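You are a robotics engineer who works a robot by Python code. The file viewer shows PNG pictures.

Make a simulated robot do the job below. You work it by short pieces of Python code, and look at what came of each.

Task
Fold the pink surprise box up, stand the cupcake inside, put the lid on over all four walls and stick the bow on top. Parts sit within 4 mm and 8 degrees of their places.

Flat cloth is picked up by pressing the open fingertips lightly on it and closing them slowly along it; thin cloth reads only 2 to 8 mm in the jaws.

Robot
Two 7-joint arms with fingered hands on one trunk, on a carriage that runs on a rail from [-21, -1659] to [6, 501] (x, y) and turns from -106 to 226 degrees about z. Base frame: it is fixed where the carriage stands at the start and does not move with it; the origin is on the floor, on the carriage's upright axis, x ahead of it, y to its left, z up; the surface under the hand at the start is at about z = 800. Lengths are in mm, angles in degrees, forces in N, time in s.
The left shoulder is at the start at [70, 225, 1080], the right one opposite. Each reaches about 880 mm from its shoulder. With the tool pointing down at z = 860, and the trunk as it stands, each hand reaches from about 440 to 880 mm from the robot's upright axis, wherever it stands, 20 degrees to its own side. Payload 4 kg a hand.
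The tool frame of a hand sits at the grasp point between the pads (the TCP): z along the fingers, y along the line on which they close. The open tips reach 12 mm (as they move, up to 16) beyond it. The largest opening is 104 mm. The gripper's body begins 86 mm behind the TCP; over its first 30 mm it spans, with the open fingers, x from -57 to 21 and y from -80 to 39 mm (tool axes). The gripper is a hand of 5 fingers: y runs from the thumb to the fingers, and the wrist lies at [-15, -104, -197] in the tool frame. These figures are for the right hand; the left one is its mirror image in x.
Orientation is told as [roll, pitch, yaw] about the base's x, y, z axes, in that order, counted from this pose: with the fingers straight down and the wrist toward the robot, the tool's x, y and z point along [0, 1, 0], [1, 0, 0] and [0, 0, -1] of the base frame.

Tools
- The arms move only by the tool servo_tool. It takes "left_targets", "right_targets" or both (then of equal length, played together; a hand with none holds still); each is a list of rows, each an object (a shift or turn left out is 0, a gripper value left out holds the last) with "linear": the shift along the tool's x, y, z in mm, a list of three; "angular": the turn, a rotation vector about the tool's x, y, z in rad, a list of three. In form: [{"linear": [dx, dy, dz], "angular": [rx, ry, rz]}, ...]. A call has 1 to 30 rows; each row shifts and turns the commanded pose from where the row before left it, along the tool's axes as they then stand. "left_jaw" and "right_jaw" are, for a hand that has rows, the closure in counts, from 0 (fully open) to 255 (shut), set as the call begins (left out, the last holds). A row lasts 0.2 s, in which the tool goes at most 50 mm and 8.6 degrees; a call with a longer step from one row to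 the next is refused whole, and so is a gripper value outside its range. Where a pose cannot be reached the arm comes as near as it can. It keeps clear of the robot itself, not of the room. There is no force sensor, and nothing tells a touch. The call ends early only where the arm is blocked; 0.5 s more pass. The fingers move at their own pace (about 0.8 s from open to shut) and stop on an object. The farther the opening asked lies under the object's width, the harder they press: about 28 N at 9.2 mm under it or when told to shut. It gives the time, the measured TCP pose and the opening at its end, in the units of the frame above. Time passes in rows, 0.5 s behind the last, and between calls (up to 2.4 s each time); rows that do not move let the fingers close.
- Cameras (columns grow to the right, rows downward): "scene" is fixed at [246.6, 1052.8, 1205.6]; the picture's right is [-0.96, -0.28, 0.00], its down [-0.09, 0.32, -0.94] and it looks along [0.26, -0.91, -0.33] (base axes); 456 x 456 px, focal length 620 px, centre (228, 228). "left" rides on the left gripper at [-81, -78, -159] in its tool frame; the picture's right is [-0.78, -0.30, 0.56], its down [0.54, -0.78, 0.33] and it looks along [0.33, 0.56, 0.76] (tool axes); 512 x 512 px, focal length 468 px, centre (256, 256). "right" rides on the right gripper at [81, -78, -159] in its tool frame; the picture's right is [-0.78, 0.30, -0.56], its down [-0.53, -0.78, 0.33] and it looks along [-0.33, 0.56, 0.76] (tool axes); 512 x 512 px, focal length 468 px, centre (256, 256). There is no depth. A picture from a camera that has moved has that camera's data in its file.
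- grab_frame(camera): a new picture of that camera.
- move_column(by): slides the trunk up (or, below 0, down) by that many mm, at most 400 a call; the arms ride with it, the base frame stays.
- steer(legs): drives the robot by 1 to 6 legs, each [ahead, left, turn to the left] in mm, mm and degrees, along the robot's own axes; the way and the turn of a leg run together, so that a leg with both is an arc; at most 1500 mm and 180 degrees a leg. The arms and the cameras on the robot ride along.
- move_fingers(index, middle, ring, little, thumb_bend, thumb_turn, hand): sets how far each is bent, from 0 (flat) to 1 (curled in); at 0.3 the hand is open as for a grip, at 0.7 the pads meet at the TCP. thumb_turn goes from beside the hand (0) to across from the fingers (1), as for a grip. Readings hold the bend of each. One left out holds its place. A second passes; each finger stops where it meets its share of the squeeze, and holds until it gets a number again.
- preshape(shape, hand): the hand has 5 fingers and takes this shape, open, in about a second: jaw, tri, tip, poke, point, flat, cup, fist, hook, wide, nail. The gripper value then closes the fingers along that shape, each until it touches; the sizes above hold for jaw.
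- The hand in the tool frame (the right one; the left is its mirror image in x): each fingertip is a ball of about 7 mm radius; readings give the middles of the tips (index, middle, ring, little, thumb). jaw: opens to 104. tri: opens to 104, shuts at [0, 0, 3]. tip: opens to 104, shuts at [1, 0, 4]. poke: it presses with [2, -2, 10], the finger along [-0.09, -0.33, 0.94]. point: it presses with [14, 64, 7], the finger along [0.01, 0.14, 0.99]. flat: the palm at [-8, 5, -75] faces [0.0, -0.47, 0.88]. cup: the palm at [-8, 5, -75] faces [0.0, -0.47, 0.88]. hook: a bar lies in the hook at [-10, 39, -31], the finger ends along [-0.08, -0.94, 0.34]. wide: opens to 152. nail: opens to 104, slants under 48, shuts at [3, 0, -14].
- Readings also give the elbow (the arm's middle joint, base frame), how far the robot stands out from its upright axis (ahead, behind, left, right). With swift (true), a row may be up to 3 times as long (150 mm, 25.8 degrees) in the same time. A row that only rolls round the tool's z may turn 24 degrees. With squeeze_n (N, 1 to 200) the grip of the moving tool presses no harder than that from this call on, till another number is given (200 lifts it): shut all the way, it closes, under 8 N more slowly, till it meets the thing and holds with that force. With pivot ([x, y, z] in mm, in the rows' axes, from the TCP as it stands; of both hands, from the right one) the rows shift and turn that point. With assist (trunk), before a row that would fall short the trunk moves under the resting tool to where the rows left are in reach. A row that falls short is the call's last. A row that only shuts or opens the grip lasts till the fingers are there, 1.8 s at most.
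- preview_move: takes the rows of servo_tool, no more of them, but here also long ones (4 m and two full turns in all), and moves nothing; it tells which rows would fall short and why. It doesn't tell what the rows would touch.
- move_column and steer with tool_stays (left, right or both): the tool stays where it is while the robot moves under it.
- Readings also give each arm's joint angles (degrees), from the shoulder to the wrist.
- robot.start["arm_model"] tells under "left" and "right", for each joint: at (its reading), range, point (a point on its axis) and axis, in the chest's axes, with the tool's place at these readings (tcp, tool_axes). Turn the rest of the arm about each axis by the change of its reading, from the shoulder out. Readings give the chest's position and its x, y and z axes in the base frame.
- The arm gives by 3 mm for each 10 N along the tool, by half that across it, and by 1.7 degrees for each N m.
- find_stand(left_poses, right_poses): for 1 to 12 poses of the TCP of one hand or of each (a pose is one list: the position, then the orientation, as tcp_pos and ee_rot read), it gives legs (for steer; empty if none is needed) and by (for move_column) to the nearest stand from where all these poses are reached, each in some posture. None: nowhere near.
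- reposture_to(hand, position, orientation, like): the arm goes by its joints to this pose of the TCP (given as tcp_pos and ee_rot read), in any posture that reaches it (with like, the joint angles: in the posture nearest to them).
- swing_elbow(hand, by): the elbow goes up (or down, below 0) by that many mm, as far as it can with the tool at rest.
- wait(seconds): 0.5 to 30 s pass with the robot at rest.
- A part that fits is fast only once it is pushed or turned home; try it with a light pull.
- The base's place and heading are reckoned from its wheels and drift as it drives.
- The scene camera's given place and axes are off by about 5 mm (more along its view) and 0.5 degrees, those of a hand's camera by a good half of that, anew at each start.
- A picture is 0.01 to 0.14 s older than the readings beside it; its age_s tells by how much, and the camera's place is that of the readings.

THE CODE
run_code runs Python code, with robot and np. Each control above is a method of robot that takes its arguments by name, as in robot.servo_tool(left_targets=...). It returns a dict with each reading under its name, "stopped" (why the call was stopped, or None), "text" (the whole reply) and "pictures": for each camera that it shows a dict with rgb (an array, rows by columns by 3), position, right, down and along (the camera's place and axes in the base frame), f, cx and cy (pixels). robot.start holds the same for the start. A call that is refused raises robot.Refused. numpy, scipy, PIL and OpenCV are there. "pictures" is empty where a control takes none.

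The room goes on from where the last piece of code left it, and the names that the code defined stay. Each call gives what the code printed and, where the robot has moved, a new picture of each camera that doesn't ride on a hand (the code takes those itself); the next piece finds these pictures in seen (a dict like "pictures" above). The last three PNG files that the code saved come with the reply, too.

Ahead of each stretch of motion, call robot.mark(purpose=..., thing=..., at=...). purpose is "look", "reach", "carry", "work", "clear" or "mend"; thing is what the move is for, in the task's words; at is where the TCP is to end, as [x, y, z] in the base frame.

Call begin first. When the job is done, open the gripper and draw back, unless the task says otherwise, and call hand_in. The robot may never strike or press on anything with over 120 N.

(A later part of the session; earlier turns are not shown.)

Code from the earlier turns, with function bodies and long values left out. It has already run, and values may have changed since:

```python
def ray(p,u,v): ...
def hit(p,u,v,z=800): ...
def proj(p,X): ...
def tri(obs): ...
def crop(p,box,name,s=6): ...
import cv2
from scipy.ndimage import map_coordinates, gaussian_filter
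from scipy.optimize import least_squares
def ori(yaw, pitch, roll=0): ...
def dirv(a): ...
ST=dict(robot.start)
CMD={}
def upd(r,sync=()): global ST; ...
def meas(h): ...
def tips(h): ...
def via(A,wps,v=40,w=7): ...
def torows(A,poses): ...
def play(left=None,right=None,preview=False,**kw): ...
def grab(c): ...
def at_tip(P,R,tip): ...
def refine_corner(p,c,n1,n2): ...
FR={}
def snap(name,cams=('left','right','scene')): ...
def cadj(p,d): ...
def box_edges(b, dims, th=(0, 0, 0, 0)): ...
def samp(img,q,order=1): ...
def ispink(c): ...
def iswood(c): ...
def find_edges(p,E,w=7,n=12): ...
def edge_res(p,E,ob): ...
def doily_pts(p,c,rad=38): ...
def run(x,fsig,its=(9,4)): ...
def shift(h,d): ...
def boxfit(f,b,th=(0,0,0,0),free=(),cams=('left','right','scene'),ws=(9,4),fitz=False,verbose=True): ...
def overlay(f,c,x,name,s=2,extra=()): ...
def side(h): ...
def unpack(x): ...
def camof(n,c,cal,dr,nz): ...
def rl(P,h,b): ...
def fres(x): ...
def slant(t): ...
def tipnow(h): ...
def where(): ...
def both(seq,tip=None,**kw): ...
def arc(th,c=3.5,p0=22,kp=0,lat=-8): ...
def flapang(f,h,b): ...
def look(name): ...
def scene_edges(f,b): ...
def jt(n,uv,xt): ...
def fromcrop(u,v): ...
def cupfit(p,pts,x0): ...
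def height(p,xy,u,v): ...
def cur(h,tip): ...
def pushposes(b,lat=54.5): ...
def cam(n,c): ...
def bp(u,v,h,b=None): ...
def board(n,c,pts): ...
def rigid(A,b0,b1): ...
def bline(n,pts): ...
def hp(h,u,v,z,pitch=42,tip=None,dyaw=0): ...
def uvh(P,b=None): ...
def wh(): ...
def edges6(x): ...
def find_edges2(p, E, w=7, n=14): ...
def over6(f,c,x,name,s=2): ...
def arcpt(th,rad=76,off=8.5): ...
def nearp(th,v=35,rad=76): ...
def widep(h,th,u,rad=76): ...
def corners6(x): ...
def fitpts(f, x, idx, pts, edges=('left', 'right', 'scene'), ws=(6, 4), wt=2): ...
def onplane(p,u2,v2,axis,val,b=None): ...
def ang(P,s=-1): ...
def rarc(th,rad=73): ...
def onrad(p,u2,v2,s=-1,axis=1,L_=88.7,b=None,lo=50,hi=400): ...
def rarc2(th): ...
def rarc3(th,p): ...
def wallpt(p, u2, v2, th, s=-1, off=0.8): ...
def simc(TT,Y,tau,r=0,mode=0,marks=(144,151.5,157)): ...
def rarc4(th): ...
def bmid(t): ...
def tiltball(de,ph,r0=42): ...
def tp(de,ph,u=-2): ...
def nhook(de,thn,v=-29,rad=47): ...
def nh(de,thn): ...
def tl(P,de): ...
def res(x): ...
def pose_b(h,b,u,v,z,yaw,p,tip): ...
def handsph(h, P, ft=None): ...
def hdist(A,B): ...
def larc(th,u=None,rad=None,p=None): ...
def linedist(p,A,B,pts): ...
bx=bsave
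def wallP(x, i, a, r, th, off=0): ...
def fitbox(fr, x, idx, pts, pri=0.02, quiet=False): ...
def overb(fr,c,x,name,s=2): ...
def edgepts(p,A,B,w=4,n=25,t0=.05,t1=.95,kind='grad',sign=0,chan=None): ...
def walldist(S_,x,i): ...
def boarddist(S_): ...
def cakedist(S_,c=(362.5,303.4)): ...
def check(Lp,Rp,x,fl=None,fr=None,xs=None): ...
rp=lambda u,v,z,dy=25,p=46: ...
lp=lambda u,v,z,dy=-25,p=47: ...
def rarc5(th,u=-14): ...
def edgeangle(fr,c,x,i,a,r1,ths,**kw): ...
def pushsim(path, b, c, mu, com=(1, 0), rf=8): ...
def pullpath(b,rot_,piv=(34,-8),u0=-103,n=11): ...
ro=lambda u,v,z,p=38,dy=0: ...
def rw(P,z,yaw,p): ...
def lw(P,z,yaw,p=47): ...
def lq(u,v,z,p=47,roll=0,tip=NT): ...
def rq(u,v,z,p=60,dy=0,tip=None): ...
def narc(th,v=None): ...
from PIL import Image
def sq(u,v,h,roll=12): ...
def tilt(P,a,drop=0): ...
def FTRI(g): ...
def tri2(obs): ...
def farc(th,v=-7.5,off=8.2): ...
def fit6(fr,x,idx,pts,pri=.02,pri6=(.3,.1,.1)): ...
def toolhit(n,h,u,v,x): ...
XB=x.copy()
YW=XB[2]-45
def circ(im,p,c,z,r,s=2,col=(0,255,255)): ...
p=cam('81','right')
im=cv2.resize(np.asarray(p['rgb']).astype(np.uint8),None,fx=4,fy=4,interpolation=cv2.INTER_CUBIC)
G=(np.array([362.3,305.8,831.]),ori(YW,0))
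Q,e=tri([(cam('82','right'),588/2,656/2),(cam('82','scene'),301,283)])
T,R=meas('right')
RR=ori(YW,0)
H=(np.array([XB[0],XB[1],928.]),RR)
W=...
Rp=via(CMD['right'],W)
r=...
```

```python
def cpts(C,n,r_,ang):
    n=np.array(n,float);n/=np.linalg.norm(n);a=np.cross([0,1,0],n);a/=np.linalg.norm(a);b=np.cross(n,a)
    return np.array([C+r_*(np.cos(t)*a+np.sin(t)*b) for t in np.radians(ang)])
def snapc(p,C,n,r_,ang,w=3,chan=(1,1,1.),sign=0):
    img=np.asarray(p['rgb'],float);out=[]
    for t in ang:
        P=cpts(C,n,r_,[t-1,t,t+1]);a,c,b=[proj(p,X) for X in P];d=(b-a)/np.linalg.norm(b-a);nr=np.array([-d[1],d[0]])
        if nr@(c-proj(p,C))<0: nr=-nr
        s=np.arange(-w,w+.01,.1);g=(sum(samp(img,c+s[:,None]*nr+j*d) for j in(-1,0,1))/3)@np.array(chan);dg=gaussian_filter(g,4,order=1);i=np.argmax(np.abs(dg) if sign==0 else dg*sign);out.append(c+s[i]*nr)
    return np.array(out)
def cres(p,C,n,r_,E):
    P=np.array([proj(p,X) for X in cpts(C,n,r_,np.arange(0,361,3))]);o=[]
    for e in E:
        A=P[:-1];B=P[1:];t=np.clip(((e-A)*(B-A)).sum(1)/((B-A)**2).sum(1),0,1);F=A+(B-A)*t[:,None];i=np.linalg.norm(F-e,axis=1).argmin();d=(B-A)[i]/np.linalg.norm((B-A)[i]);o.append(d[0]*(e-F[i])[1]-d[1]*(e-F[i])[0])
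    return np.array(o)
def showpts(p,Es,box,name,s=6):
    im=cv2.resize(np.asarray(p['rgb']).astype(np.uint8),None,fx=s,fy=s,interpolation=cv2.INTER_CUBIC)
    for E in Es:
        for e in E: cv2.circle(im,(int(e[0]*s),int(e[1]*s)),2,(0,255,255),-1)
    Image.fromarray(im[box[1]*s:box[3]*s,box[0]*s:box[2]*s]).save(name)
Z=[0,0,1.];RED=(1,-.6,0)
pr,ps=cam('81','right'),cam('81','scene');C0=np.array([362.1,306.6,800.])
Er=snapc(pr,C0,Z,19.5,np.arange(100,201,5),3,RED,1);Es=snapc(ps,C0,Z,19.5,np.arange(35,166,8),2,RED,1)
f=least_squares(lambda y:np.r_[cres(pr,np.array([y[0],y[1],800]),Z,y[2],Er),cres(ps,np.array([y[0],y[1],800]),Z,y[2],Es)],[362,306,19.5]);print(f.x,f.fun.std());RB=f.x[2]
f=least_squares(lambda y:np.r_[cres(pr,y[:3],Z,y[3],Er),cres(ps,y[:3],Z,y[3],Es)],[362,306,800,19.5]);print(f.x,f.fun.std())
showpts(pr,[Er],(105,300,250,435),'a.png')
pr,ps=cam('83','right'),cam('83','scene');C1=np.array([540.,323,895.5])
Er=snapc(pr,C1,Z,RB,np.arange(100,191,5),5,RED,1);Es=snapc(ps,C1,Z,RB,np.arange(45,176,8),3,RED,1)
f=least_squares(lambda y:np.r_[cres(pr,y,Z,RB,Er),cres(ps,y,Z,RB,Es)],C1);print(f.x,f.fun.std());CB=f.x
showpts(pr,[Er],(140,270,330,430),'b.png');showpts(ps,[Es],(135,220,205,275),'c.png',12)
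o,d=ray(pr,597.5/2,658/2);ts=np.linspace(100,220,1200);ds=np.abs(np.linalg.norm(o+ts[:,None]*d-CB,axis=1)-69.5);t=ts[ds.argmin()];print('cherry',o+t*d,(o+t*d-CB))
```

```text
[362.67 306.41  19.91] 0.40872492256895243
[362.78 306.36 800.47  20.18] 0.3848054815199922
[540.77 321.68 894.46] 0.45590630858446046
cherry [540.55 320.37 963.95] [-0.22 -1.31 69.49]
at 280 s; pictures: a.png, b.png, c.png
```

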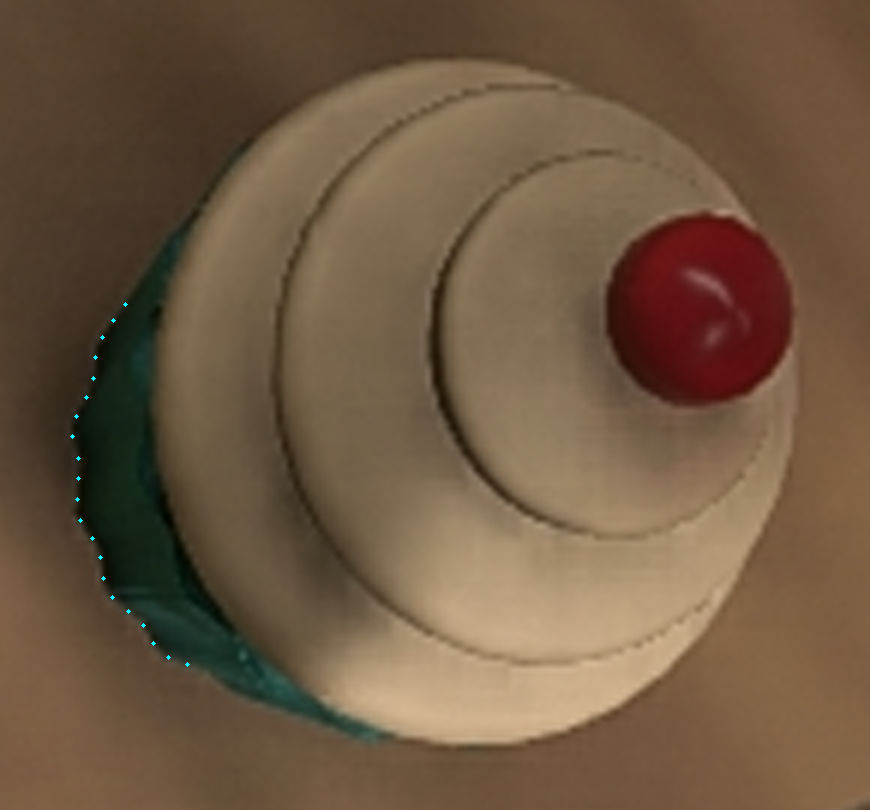

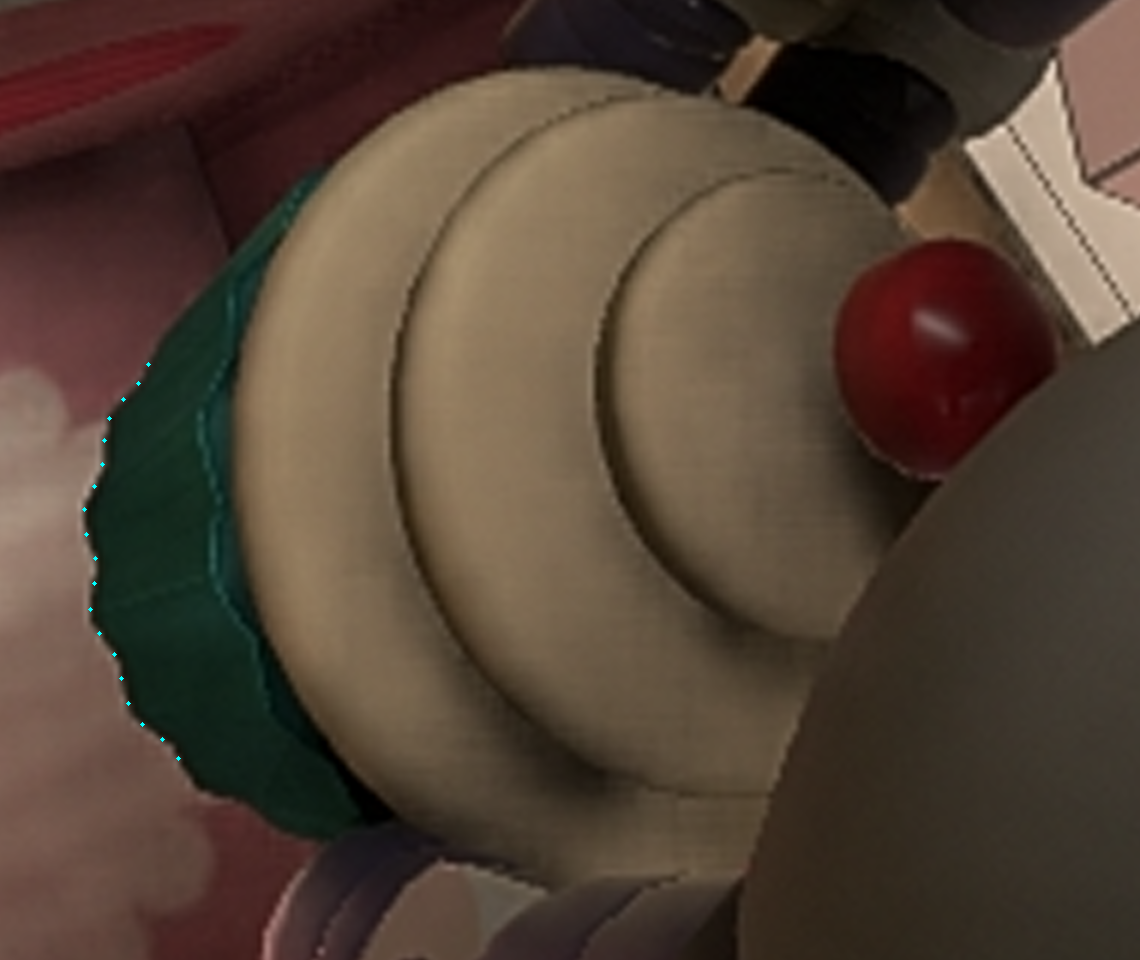

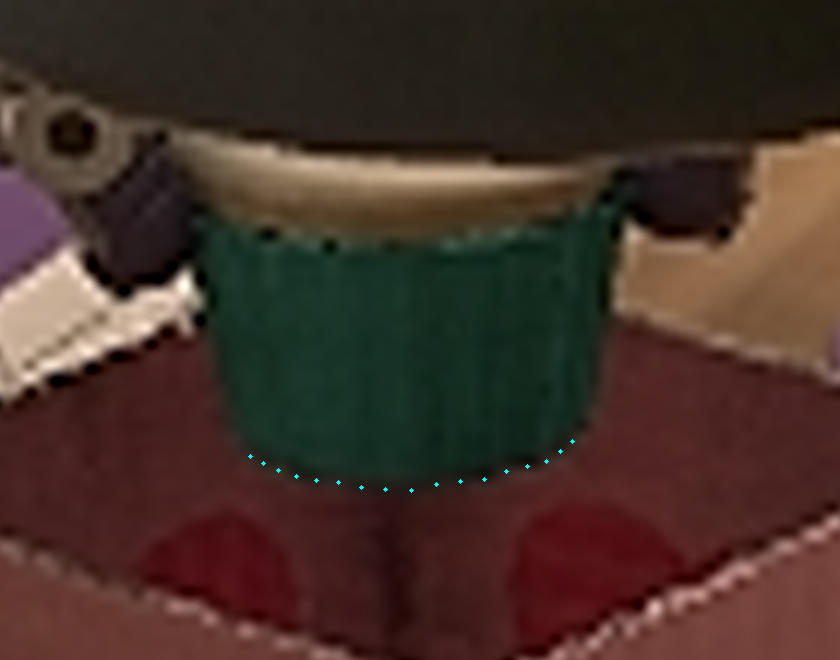

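```python
def topview(p,c,z,half=60,s=8,yaw=0):
    g=(np.arange(2*half*s)+.5)/s-half;U,V=np.meshgrid(g,g);a,b=dirv(yaw),dirv(yaw-90)
    P=np.array([c[0],c[1],z])+U[...,None]*a+V[...,None]*b-np.array(p['position']);zz=P@np.array(p['along'])
    mx=(p['cx']+p['f']*(P@np.array(p['right']))/zz-.5).astype(np.float32);my=(p['cy']+p['f']*(P@np.array(p['down']))/zz-.5).astype(np.float32)
    im=cv2.remap(np.asarray(p['rgb']).astype(np.uint8),mx,my,cv2.INTER_CUBIC);return im
im=topview(cam('83','right'),XB,801.6,60,8,XB[2])
im=np.clip(im*1.4,0,255).astype(np.uint8)
for r_ in(35,37.5): cv2.circle(im,(480,480),int(r_*8),(0,255,255),1)
cv2.rectangle(im,(480-389,480-389),(480+389,480+389),(0,255,0),1)
Image.fromarray(im).save('a.png')
def sc(X,Y): return (100+X/6)*2,(170+Y/6)*2
pts=[('scene',1,-50,'top',0,*sc(440,650)),('scene',1,-50,0,-.75,*sc(444,1032)),('scene',1,50,'top',0,*sc(728,512)),('scene',1,50,0,-.75,*sc(728,865)),('scene',3,50,'top',0,*sc(107,541)),('scene',3,50,0,-.75,*sc(122,903)),
('right',1,-50,'top',0,88,567),('right',1,-50,0,-.75,20,656),('right',0,48.5,'top',0,103,575),
('left',1,-50,'top',0,545,766),('left',1,50,'top',0,706,944),('left',3,-50,'top',0,957,831),('left',3,50,'top',0,795,626),('left',2,48.5,'top',0,948,830),('left',0,48.5,'top',0,555,769),('left',3,-50,0,-.75,893,690)]
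x=fitbox('83',XB,[0,1,2,3,4,5,6,7],pts)
```

```text
[540.84 321.37  68.51  91.44  88.92  91.43  89.48  89.53] [-0.8  0.7 -0.  -0.6  0.3  0.4 -0.1 -0.6 -0.3  0.1  1.  -1.2 -0.3 -1.3
 -0.9  2.8  0.9  0.2 -0.3 -0.8  0.4  1.4 -0.3  1.5 -0.3 -2.  -0.2  0.2
  0.  -1.1  0.2 -0.9]
at 280 s; pictures: a.png
```

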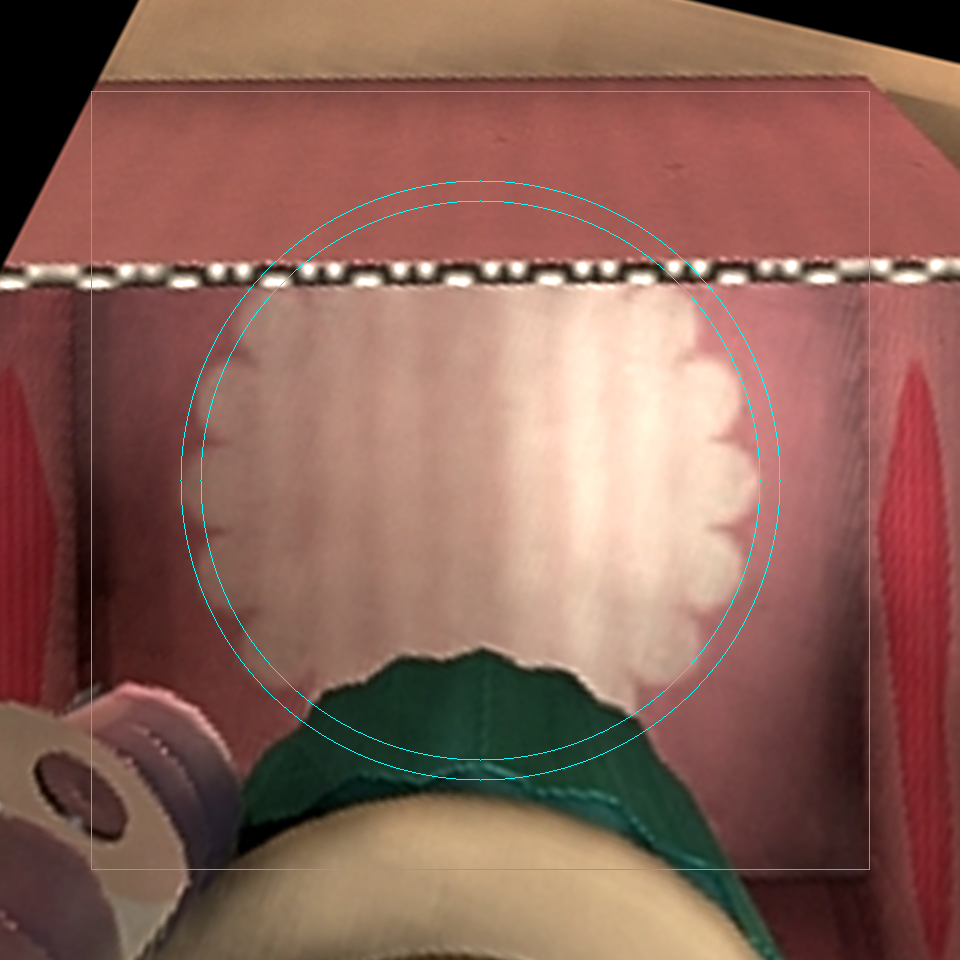

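```python
XB=x.copy();XB[:2]=[541.0,321.3];bx[:3]=XB[:3]
c=CMD['right'][0]+[.1,-.4,0]
P1=(np.array([c[0],c[1],870.]),RR,15);P2=(np.array([c[0],c[1],846.]),RR,8)
robot.mark(purpose="carry",thing="cupcake",at=[float(c[0]),float(c[1]),834.])
r=play(right=via(CMD['right'],[P1,P2]));print(meas('right')[0],ST['right_ee_rot'],ST['right_fingertips'],ST['right_finger_gap'])
snap('84');crop(cam('84','scene'),(100,210,240,345),'a.png',6);overb('84','right',XB,'right.png');crop(cam('84','left'),(250,280,512,512),'left.png',4)
```

```text
[543.4 320.7 846.1] [0.0, -0.1, 23.1] [[8.2, 28.2, 3.8], [-8.4, 27.6, 3.8], [-25.6, -4.7, -66.4], [-36.9, -4.8, -70.9], [0.3, -31.6, 3.2]] 43.2
at 282 s; pictures: scene, a.png, right.png, left.png
```

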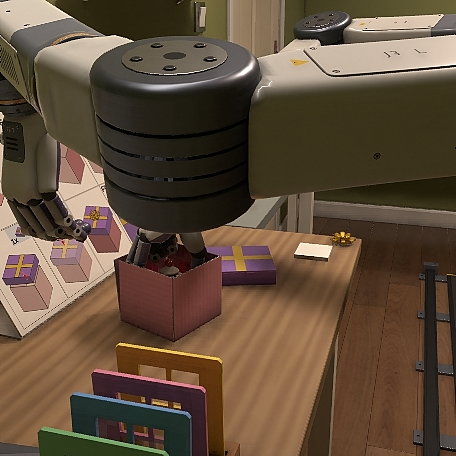

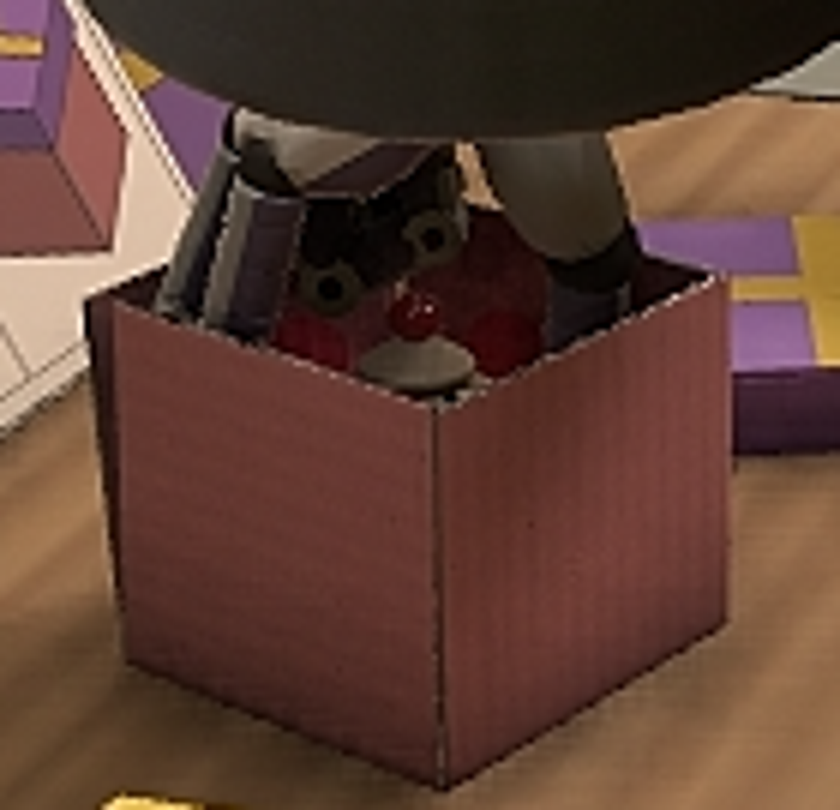

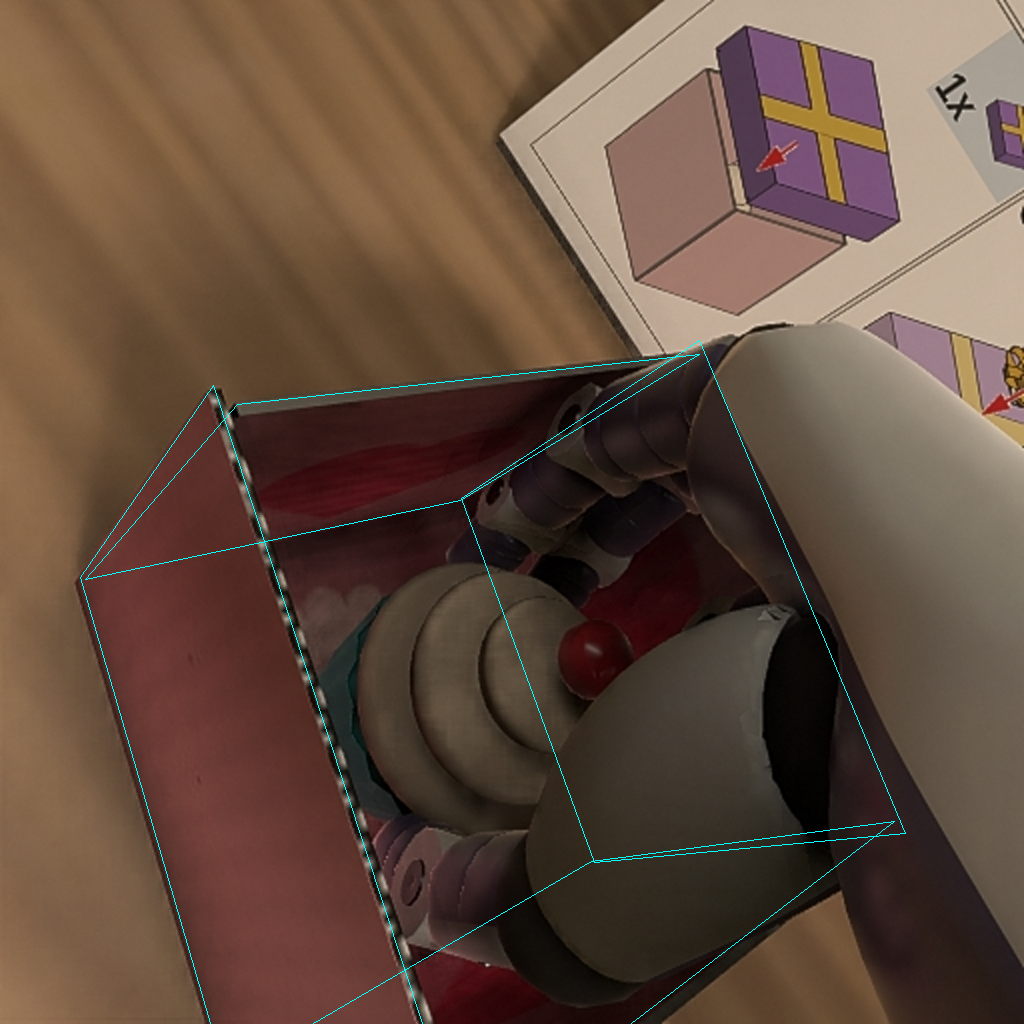

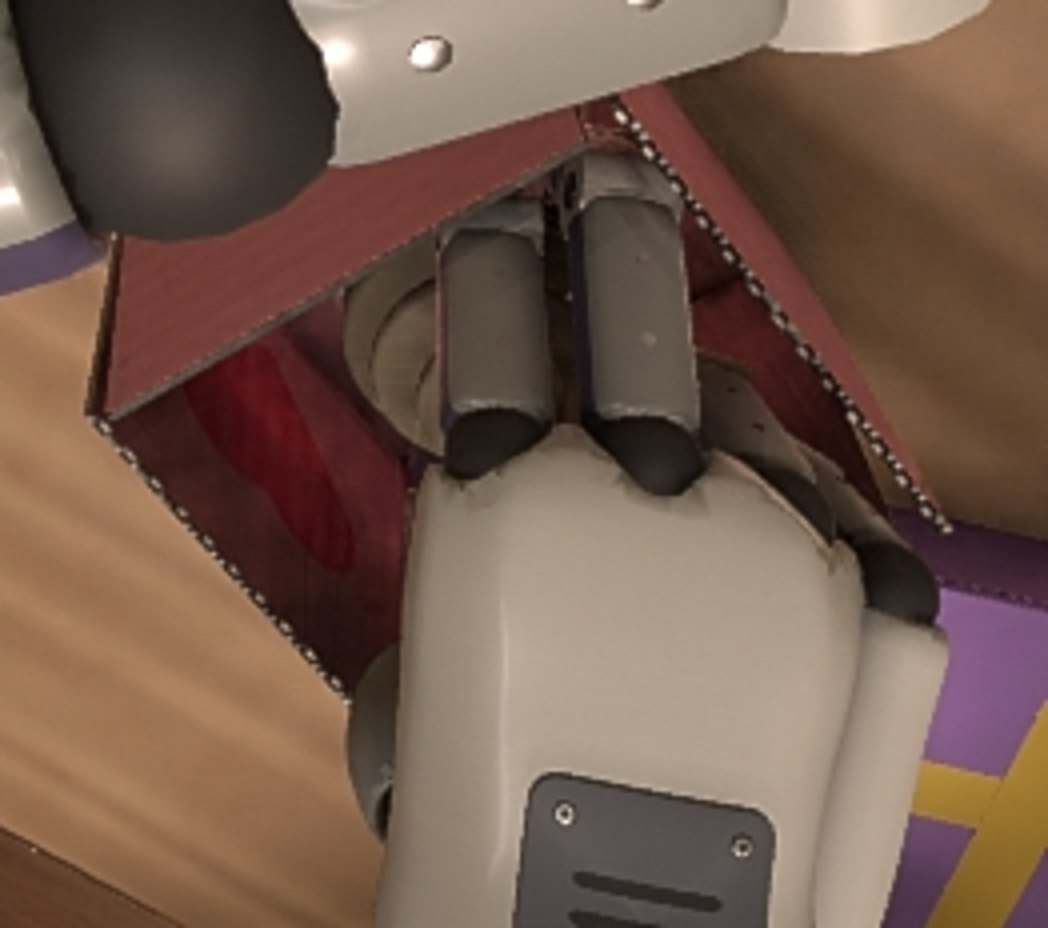

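```python
def sc(X,Y): return (100+X/6)*2,(210+Y/6)*2
pts=[('scene',1,-50,'top',0,*sc(440,409)),('scene',1,-50,0,-.75,*sc(444,792)),('scene',1,50,'top',0,*sc(728,272)),('scene',1,50,0,-.75,*sc(728,625)),('scene',3,50,'top',0,*sc(84,302)),('scene',3,50,0,-.75,*sc(123,663)),
('right',1,-50,'top',0,215,388),('right',1,-50,0,-.75,77,582),('right',0,48.5,'top',0,233,411)]
x=fitbox('84',XB,[0,1,2,3,4,6],pts)
xr=fitbox('84',XB,[0,1],pts[6:]);xs_=fitbox('84',XB,[0,1,6],pts[:6])
Q,e=tri([(cam('84','right'),597.5/2,658/2),(cam('84','scene'),100+413/6,210+316/6)]);print(Q,e)
T,R=meas('right');print('bottom by grip',T+(CB-np.array(FR['83']['st']['right_tcp_pos'])),'cmd',CMD['right'][0])
```

```text
[541.08 321.54  69.29  91.7   89.42  91.43  85.5   89.53] [-0.7  0.7  0.5 -0.7 -0.4 -0.  -0.3 -0.9  0.1 -0.6  0.6 -0.8 -0.1  0.4
 -1.7 -0.3  1.1 -0.4]
[540.46 320.85  68.51  91.44  88.92  91.43  89.48  89.53] [-1.5  1.2 -0.6 -0.   1.9 -1.2]
[540.48 322.56  68.51  91.44  88.92  91.43  85.32  89.53] [-0.9  1.3 -0.1 -0.2  0.3  0.7 -0.1 -0.2  0.1 -0.6  0.7 -0.8]
[543.11 319.68 882.07] [array([ 0.5, -0.5]), array([0.1, 0.1])]
bottom by grip [544.07 320.48 814.06] cmd [541.33 322.14 846.  ]
at 282 s; pictures: none, as the robot has not moved
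```

```python
c=CMD['right'][0]+[-2.4,.3,0];R2_=ori(YW+3,0)
Rp=[(np.array([c[0],c[1],z]),R2_) for z in(842,838,835,833.)]
robot.mark(purpose="carry",thing="cupcake",at=[float(v) for v in Rp[-1][0]])
r=play(right=Rp);print(meas('right')[0],ST['right_ee_rot'],ST['right_fingertips'],ST['right_finger_gap'])
snap('85');crop(cam('85','scene'),(100,210,240,345),'a.png',6);overb('85','right',XB,'right.png');crop(cam('85','left'),(250,280,512,512),'left.png',4)
```

```text
[540.2 320.3 832.3] [0.0, -0.1, 26.2] [[8.2, 28.2, 3.8], [-8.4, 27.6, 3.8], [-25.6, -4.7, -66.4], [-36.9, -4.8, -70.9], [0.3, -31.6, 3.2]] 43.2
at 284 s; pictures: scene, a.png, right.png, left.png
```

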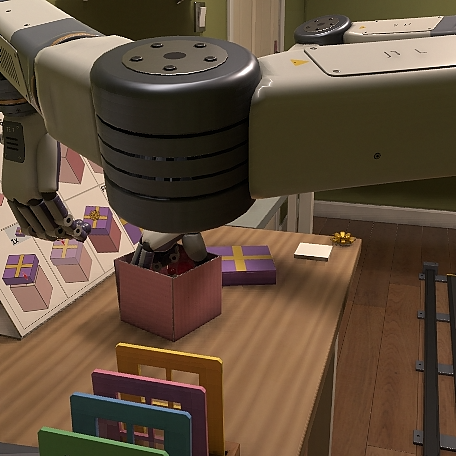

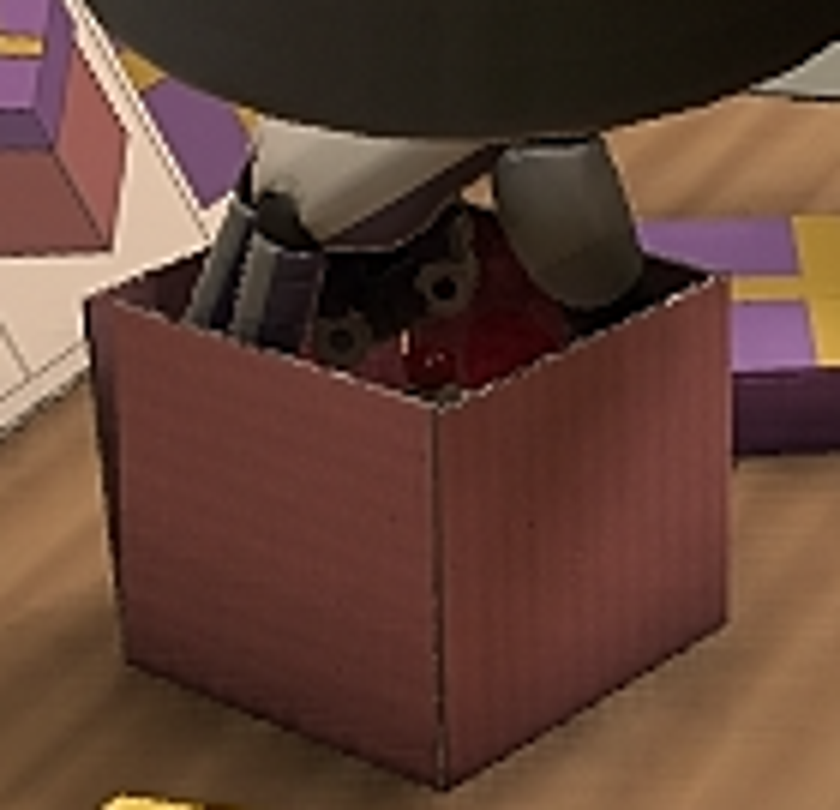

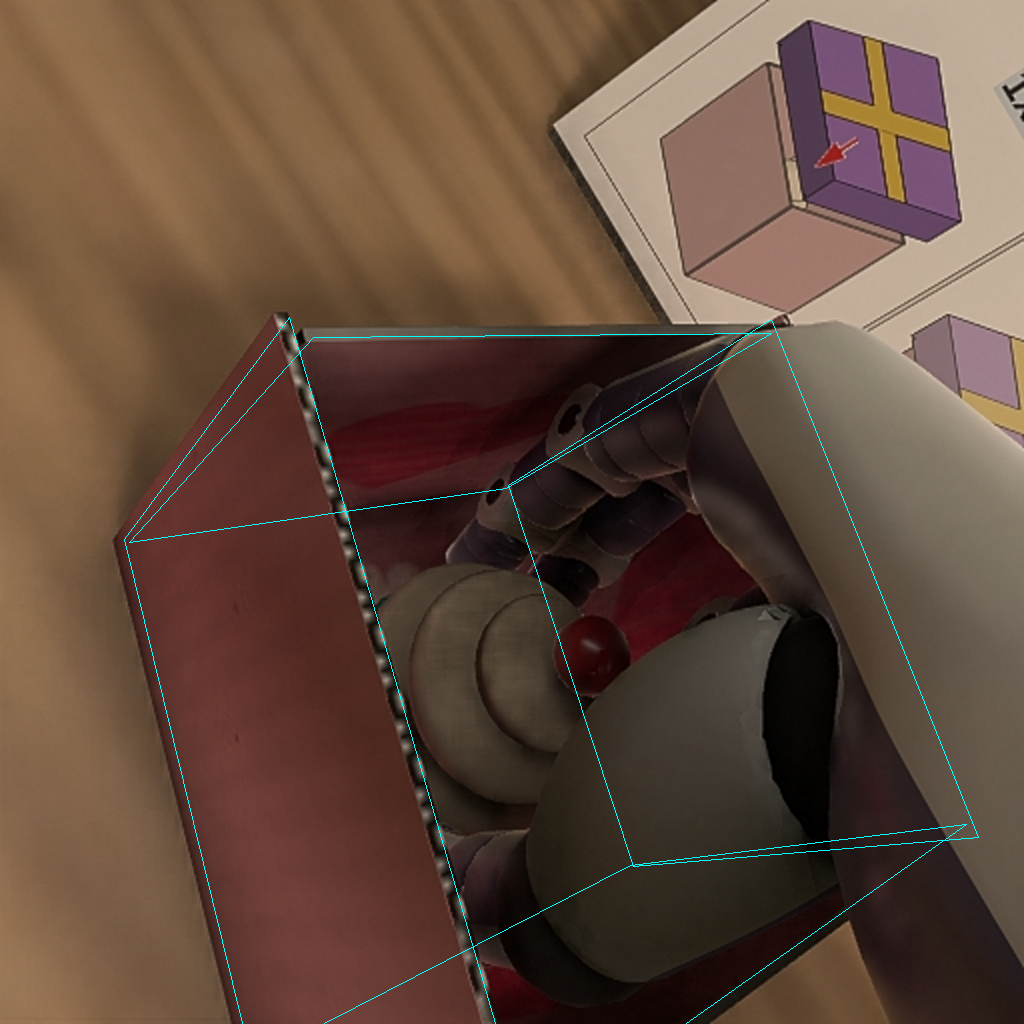

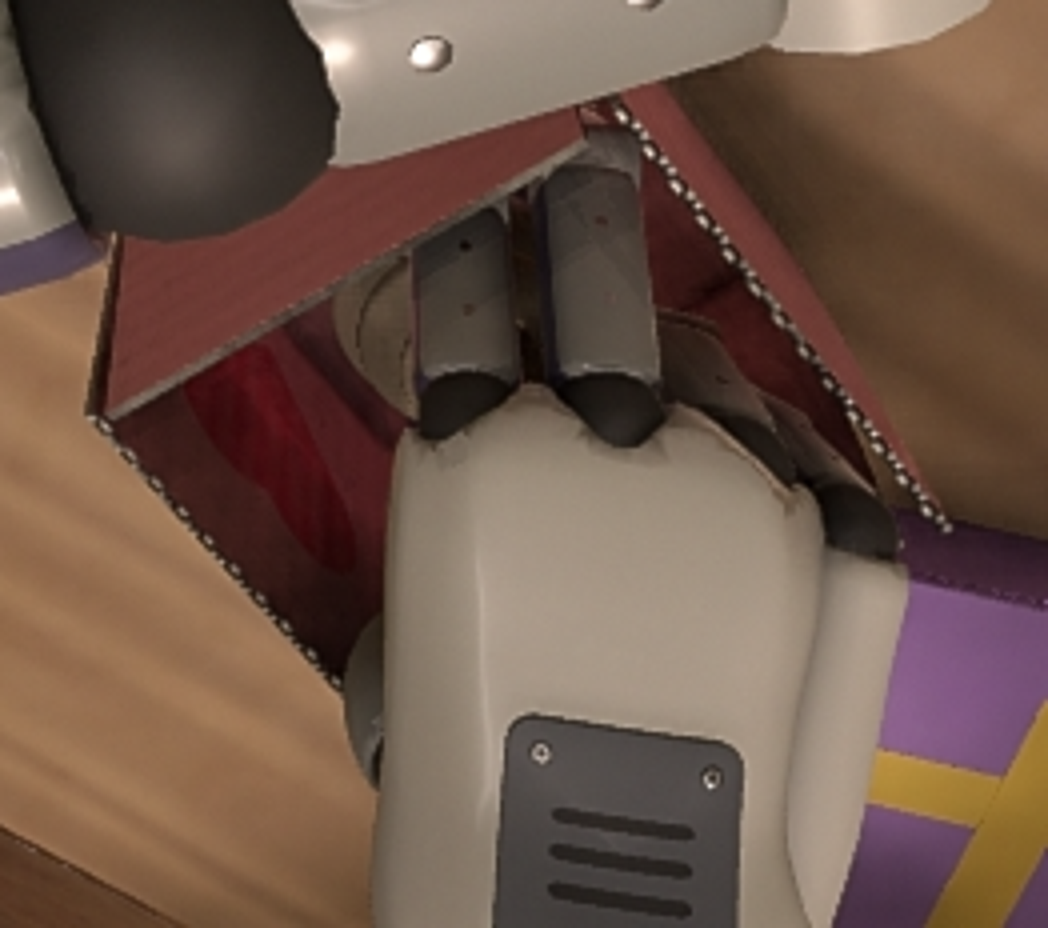

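```python
Q,e=tri([(cam('85','right'),591.5/2,653/2),(cam('85','scene'),100+428/6,210+362/6)]);print(Q,e)
pts=[('right',1,-50,'top',0,281,314),('right',1,-50,0,-.75,113,540),('right',0,48.5,'top',0,300,333)]
xr=fitbox('85',XB,[0,1],pts)
print('cherry at 871',hit(cam('85','right'),591.5/2,653/2,871),'box by right cam',xr[:2])
```

```text
[537.98 322.71 871.91] [array([ 2.4, -1.7]), array([0.5, 0.5])]
[539.96 322.27  68.51  91.44  88.92  91.43  89.48  89.53] [-1.4 -0.2  0.1 -0.6  1.4  0.7]
cherry at 871 [537.49 322.6  871.  ] box by right cam [539.96 322.27]
at 284 s; pictures: none, as the robot has not moved
```

```python
ps=cam('85','scene')
print('scene box centre',proj(ps,np.array([xs_[0],xs_[1],871.])),'cherry',100+429.5/6,210+363/6)
print(hit(ps,100+429.5/6,210+363/6,871)-np.r_[xs_[:2],871],ps['right'])
pl=cam('85','left');xl=fitbox('85',XB,[0,1,2],[('left',1,-50,'top',0,545,766),('left',0,48.5,'top',0,555,769)],pri=.3)
im=cv2.resize(np.asarray(pl['rgb']).astype(np.uint8),None,fx=8,fy=8,interpolation=cv2.INTER_CUBIC)
for z,r_ in((838,26.3),(846.6,21),(856.6,13.5)): circ(im,pl,xl,z,r_,8)
Image.fromarray(np.clip(im[310*8:420*8,310*8:420*8]*1.5,0,255).astype(np.uint8)).save('a.png')
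pr=cam('85','right');im=cv2.resize(np.asarray(pr['rgb']).astype(np.uint8),None,fx=5,fy=5,interpolation=cv2.INTER_CUBIC)
for z,r_ in((838,26.3),(846.6,21),(856.6,13.5),(871,.5)): circ(im,pr,xr,z,r_,5)
Image.fromarray(np.clip(im[260*5:430*5,160*5:340*5]*1.8,0,255).astype(np.uint8)).save('b.png')
```

```text
scene box centre [170.2  271.19] cherry 171.58333333333331 270.5
[-0.96 -2.69  0.  ] [-0.96 -0.28  0.  ]
[540.58 321.19  68.87  91.44  88.92  91.43  89.48  89.53] [-0.2  0.1  0.2 -0.2]
at 284 s; pictures: a.png, b.png
```

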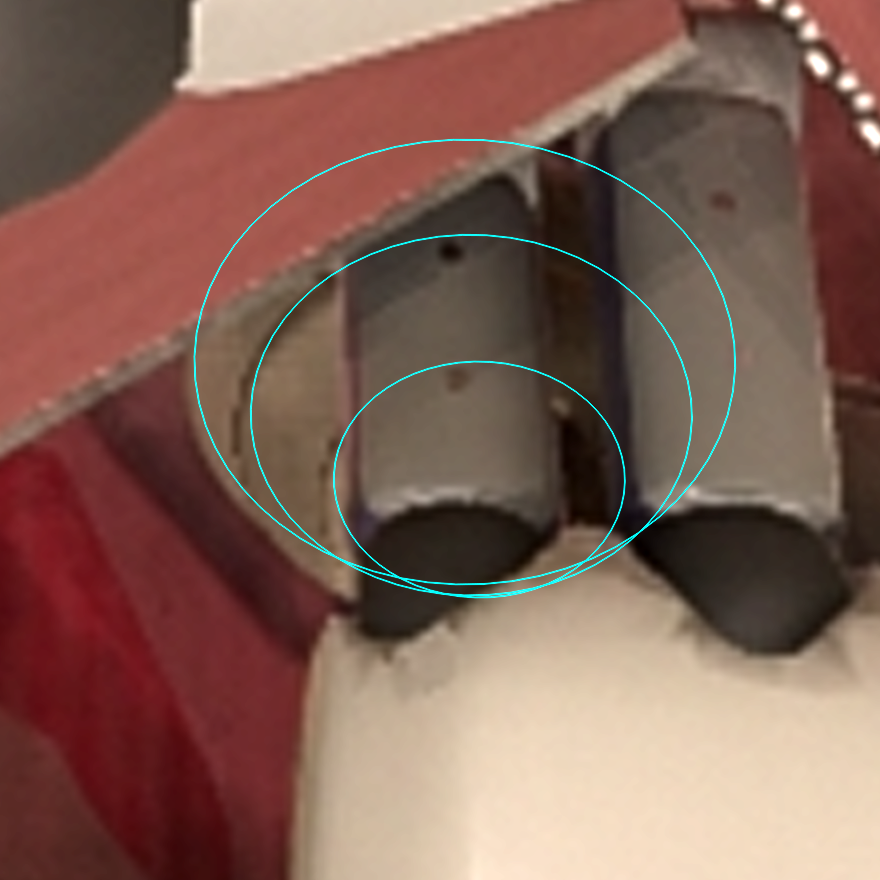

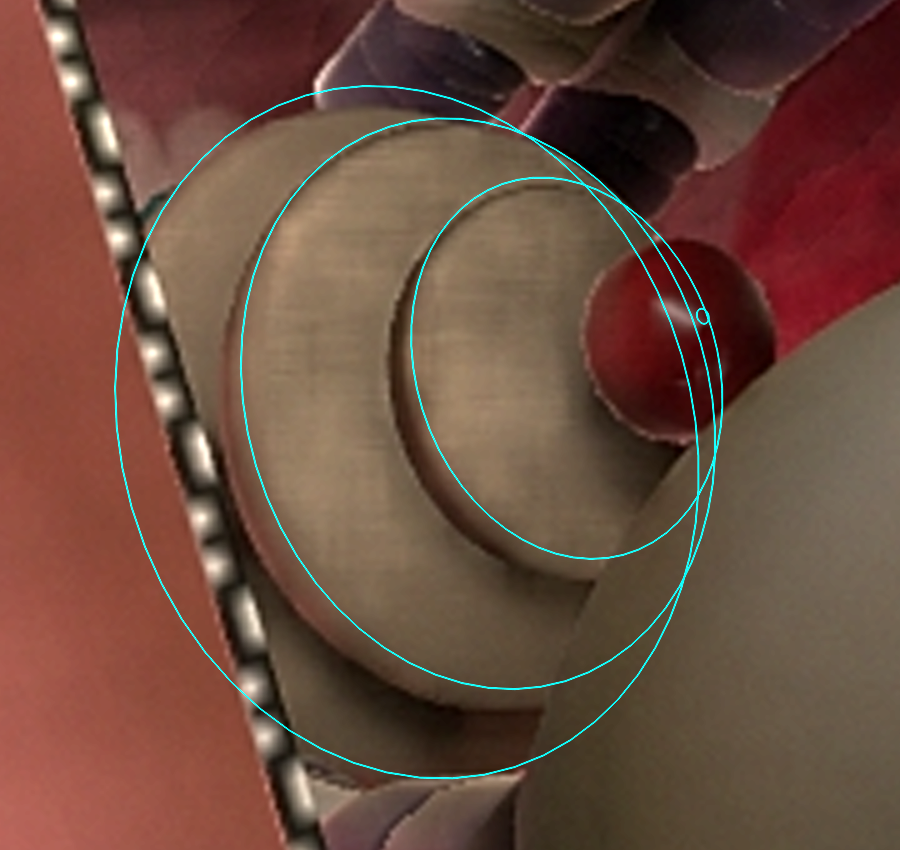

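```python
A=CMD['right'];up=lambda z:(np.array([A[0][0],A[0][1],z]),A[1])
Rp=[A]*3+[up(z) for z in(838,846,858,874,892,910,922.)]
robot.mark(purpose="clear",thing="cupcake",at=[float(v) for v in Rp[-1][0]])
r=play(right=Rp,right_jaw=112);print(meas('right')[0],ST['right_ee_rot'],ST['right_fingertips'],ST['right_finger_gap'])
snap('86');crop(cam('86','scene'),(100,210,240,345),'a.png',6);overb('86','right',XB,'right.png');crop(cam('86','left'),(250,280,512,512),'left.png',4)
```

```text
[539.5 319.8 922.2] [0.0, -0.1, 26.2] [[9.1, 37.6, 3.0], [-8.8, 35.4, 4.0], [-25.0, -6.2, -54.8], [-35.4, -7.5, -61.8], [-0.3, -38.0, 3.0]] 59.0
at 287 s; pictures: scene, a.png, right.png, left.png
```

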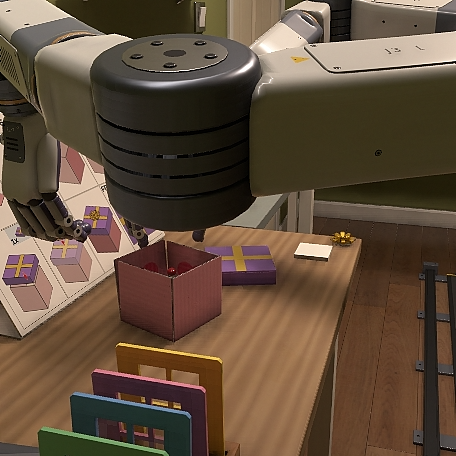

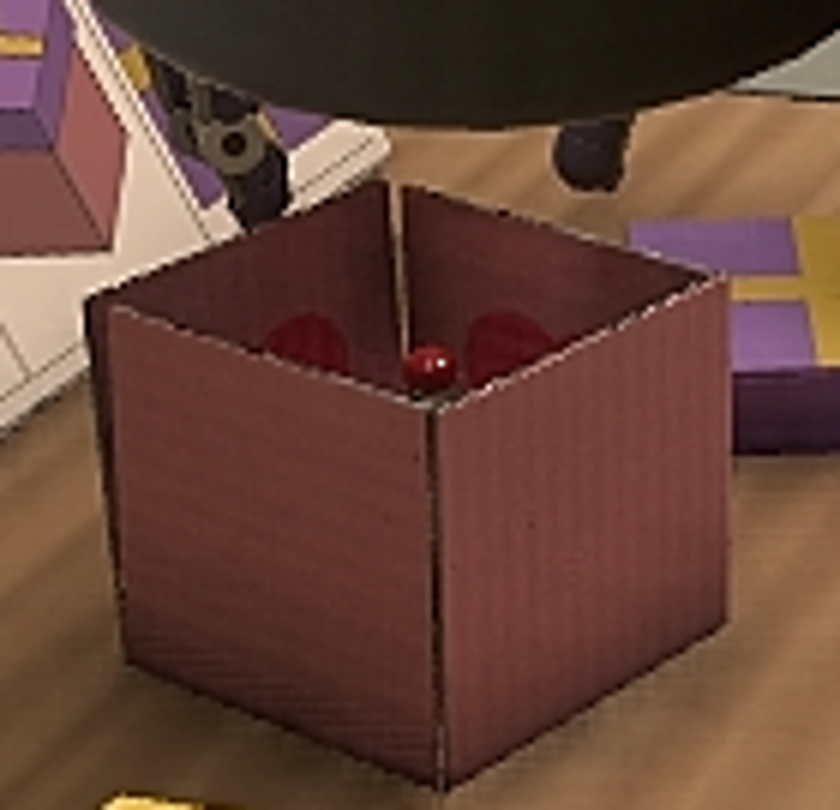

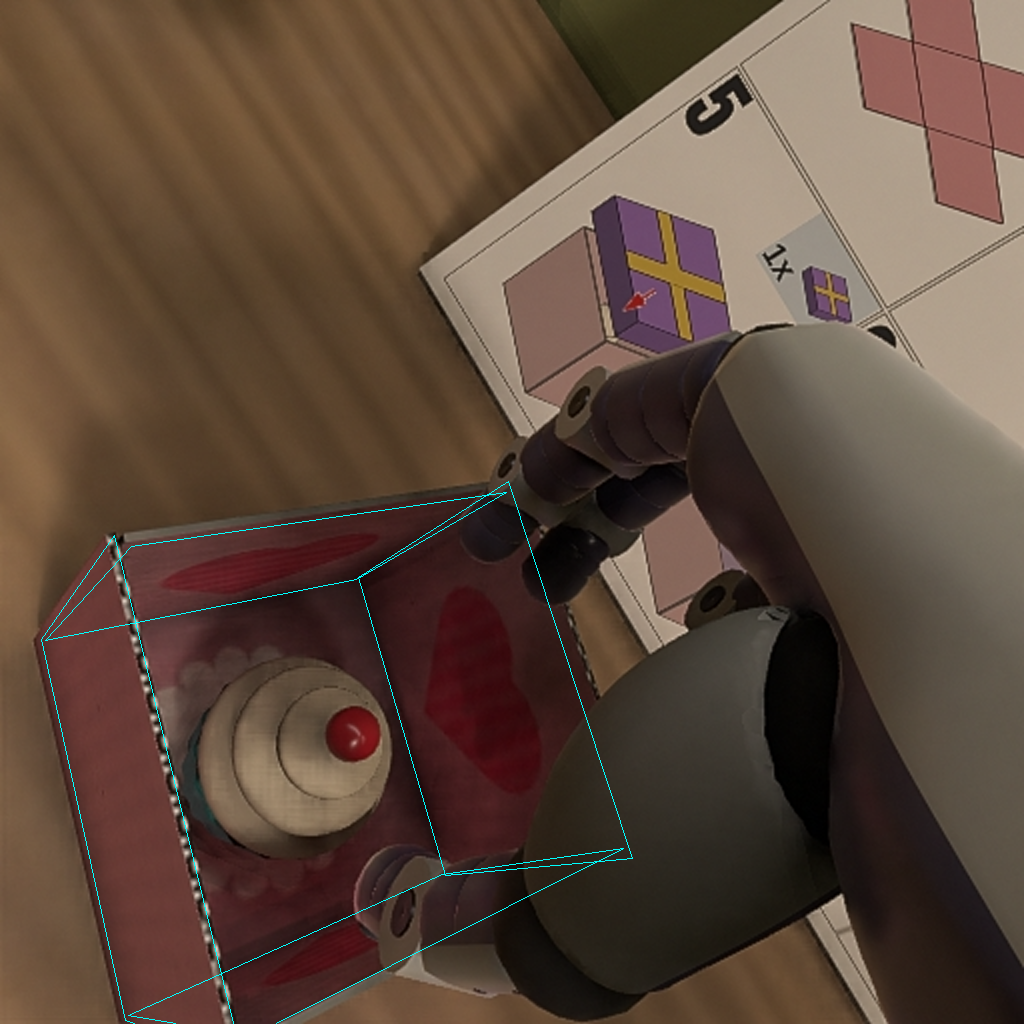

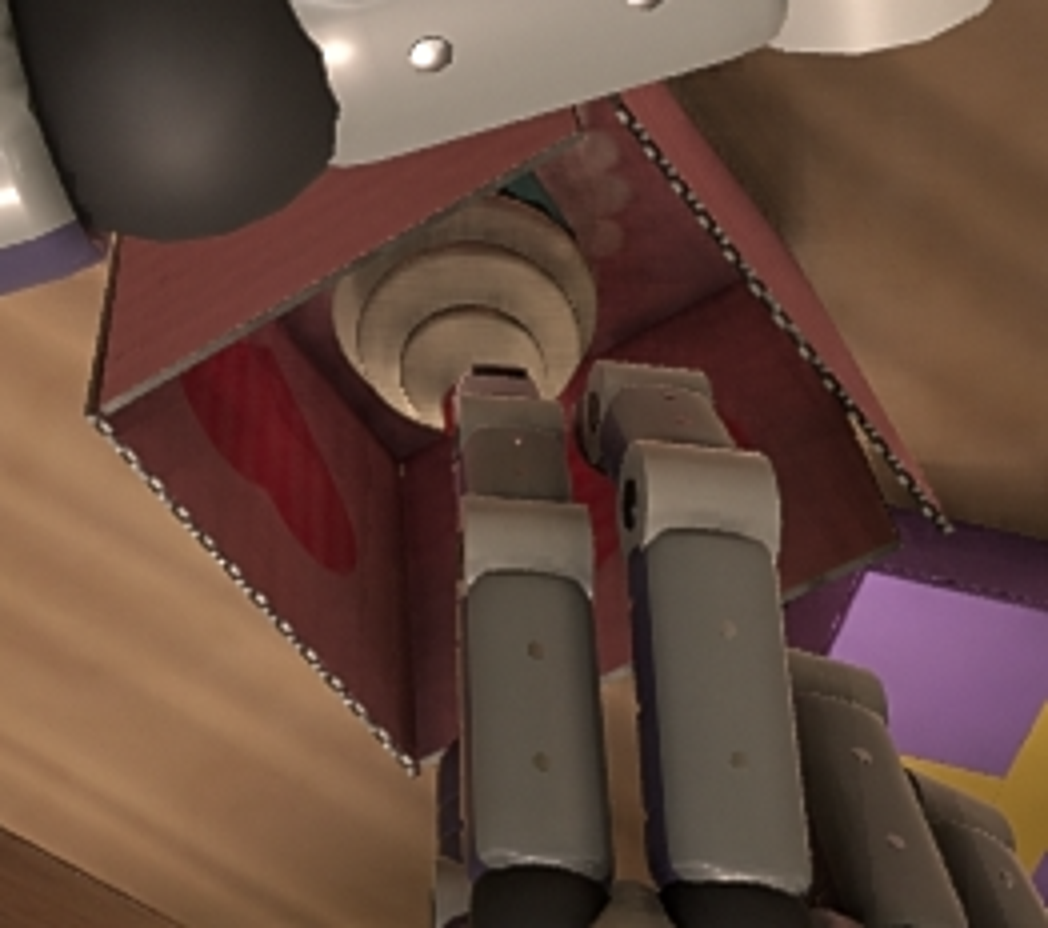

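```python
pr=cam('86','right');Q,e=tri([(pr,353/2,733/2),(cam('86','scene'),100+430/6,210+369/6)]);print('cherry',Q,e)
xr=fitbox('86',XB,[0,1,2],[('right',1,-50,'top',0,112,536),('right',1,-50,0,-.75,35,637),('right',1,50,0,-.75,125,1021),('right',3,50,.75,.75,356,577),('right',3,-50,.75,.75,441,874)])
print('cherry at 871',hit(pr,353/2,733/2,871))
S0=(bp(3,-2.3,104),ori(XB[2]-90,0))
robot.mark(purpose="mend",thing="pink surprise box, far wall leaning out",at=[float(v) for v in bp(3,-1,84)])
r=robot.preshape(shape='wide',hand='right');upd(r);print(ST['right_fingertips'],ST['right_finger_gap'])
A=CMD['right']
Rp=via(A,[((A[0]+S0[0])/2+[0,0,5],ori(-14,0)),S0],v=15,w=8)
r=play(right=Rp,right_jaw=38);print(ST['right_fingertips'],ST['right_finger_gap']);print([uvh(t) for t in tips('right')],wh())
snap('87');crop(cam('87','scene'),(100,210,240,345),'a.png',6);overb('87','right',XB,'right.png');crop(cam('87','left'),(250,280,512,512),'left.png',4)
```

```text
cherry [538.33 322.03 870.43] [array([ 0.3, -0.4]), array([0.1, 0.1])]
[540.93 321.79  68.82  91.44  88.92  91.43  89.48  89.53] [-0.  -0.6  0.6  1.3 -1.1 -0.1 -0.4 -0.8  1.4  0.1]
cherry at 871 [537.79 322.1  871.  ]
[[5.5, 81.3, -12.6], [-10.8, 81.1, -11.2], [-27.2, 78.1, -12.9], [-46.2, 68.6, -28.1], [-0.7, -83.5, -14.2]] 150.3
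[[6.1, 72.0, -5.4], [-10.9, 71.7, -4.0], [-26.2, 72.0, -7.7], [-43.3, 69.5, -27.8], [0.1, -72.0, -5.9]] 129.1
left index [157.68 -20.6  169.2 ] thumb [ 150.73 -121.28  263.51] err [ 1.5  0.6 -0. ] tool [-1.7 38.1 -3.8]
right index [  7.51 -75.1  110.76] thumb [  2.04  68.92 110.52] err [-1.3 -0.8  1. ] tool [ 6.1 72.  -5.4]
[array([  7.51, -75.1 , 110.76]), array([ -9.49, -74.75, 109.41]), array([-24.78, -74.97, 113.17]), array([-41.8 , -72.3 , 133.31]), array([  2.04,  68.92, 110.52])] None
at 289 s; pictures: scene, a.png, right.png, left.png
```

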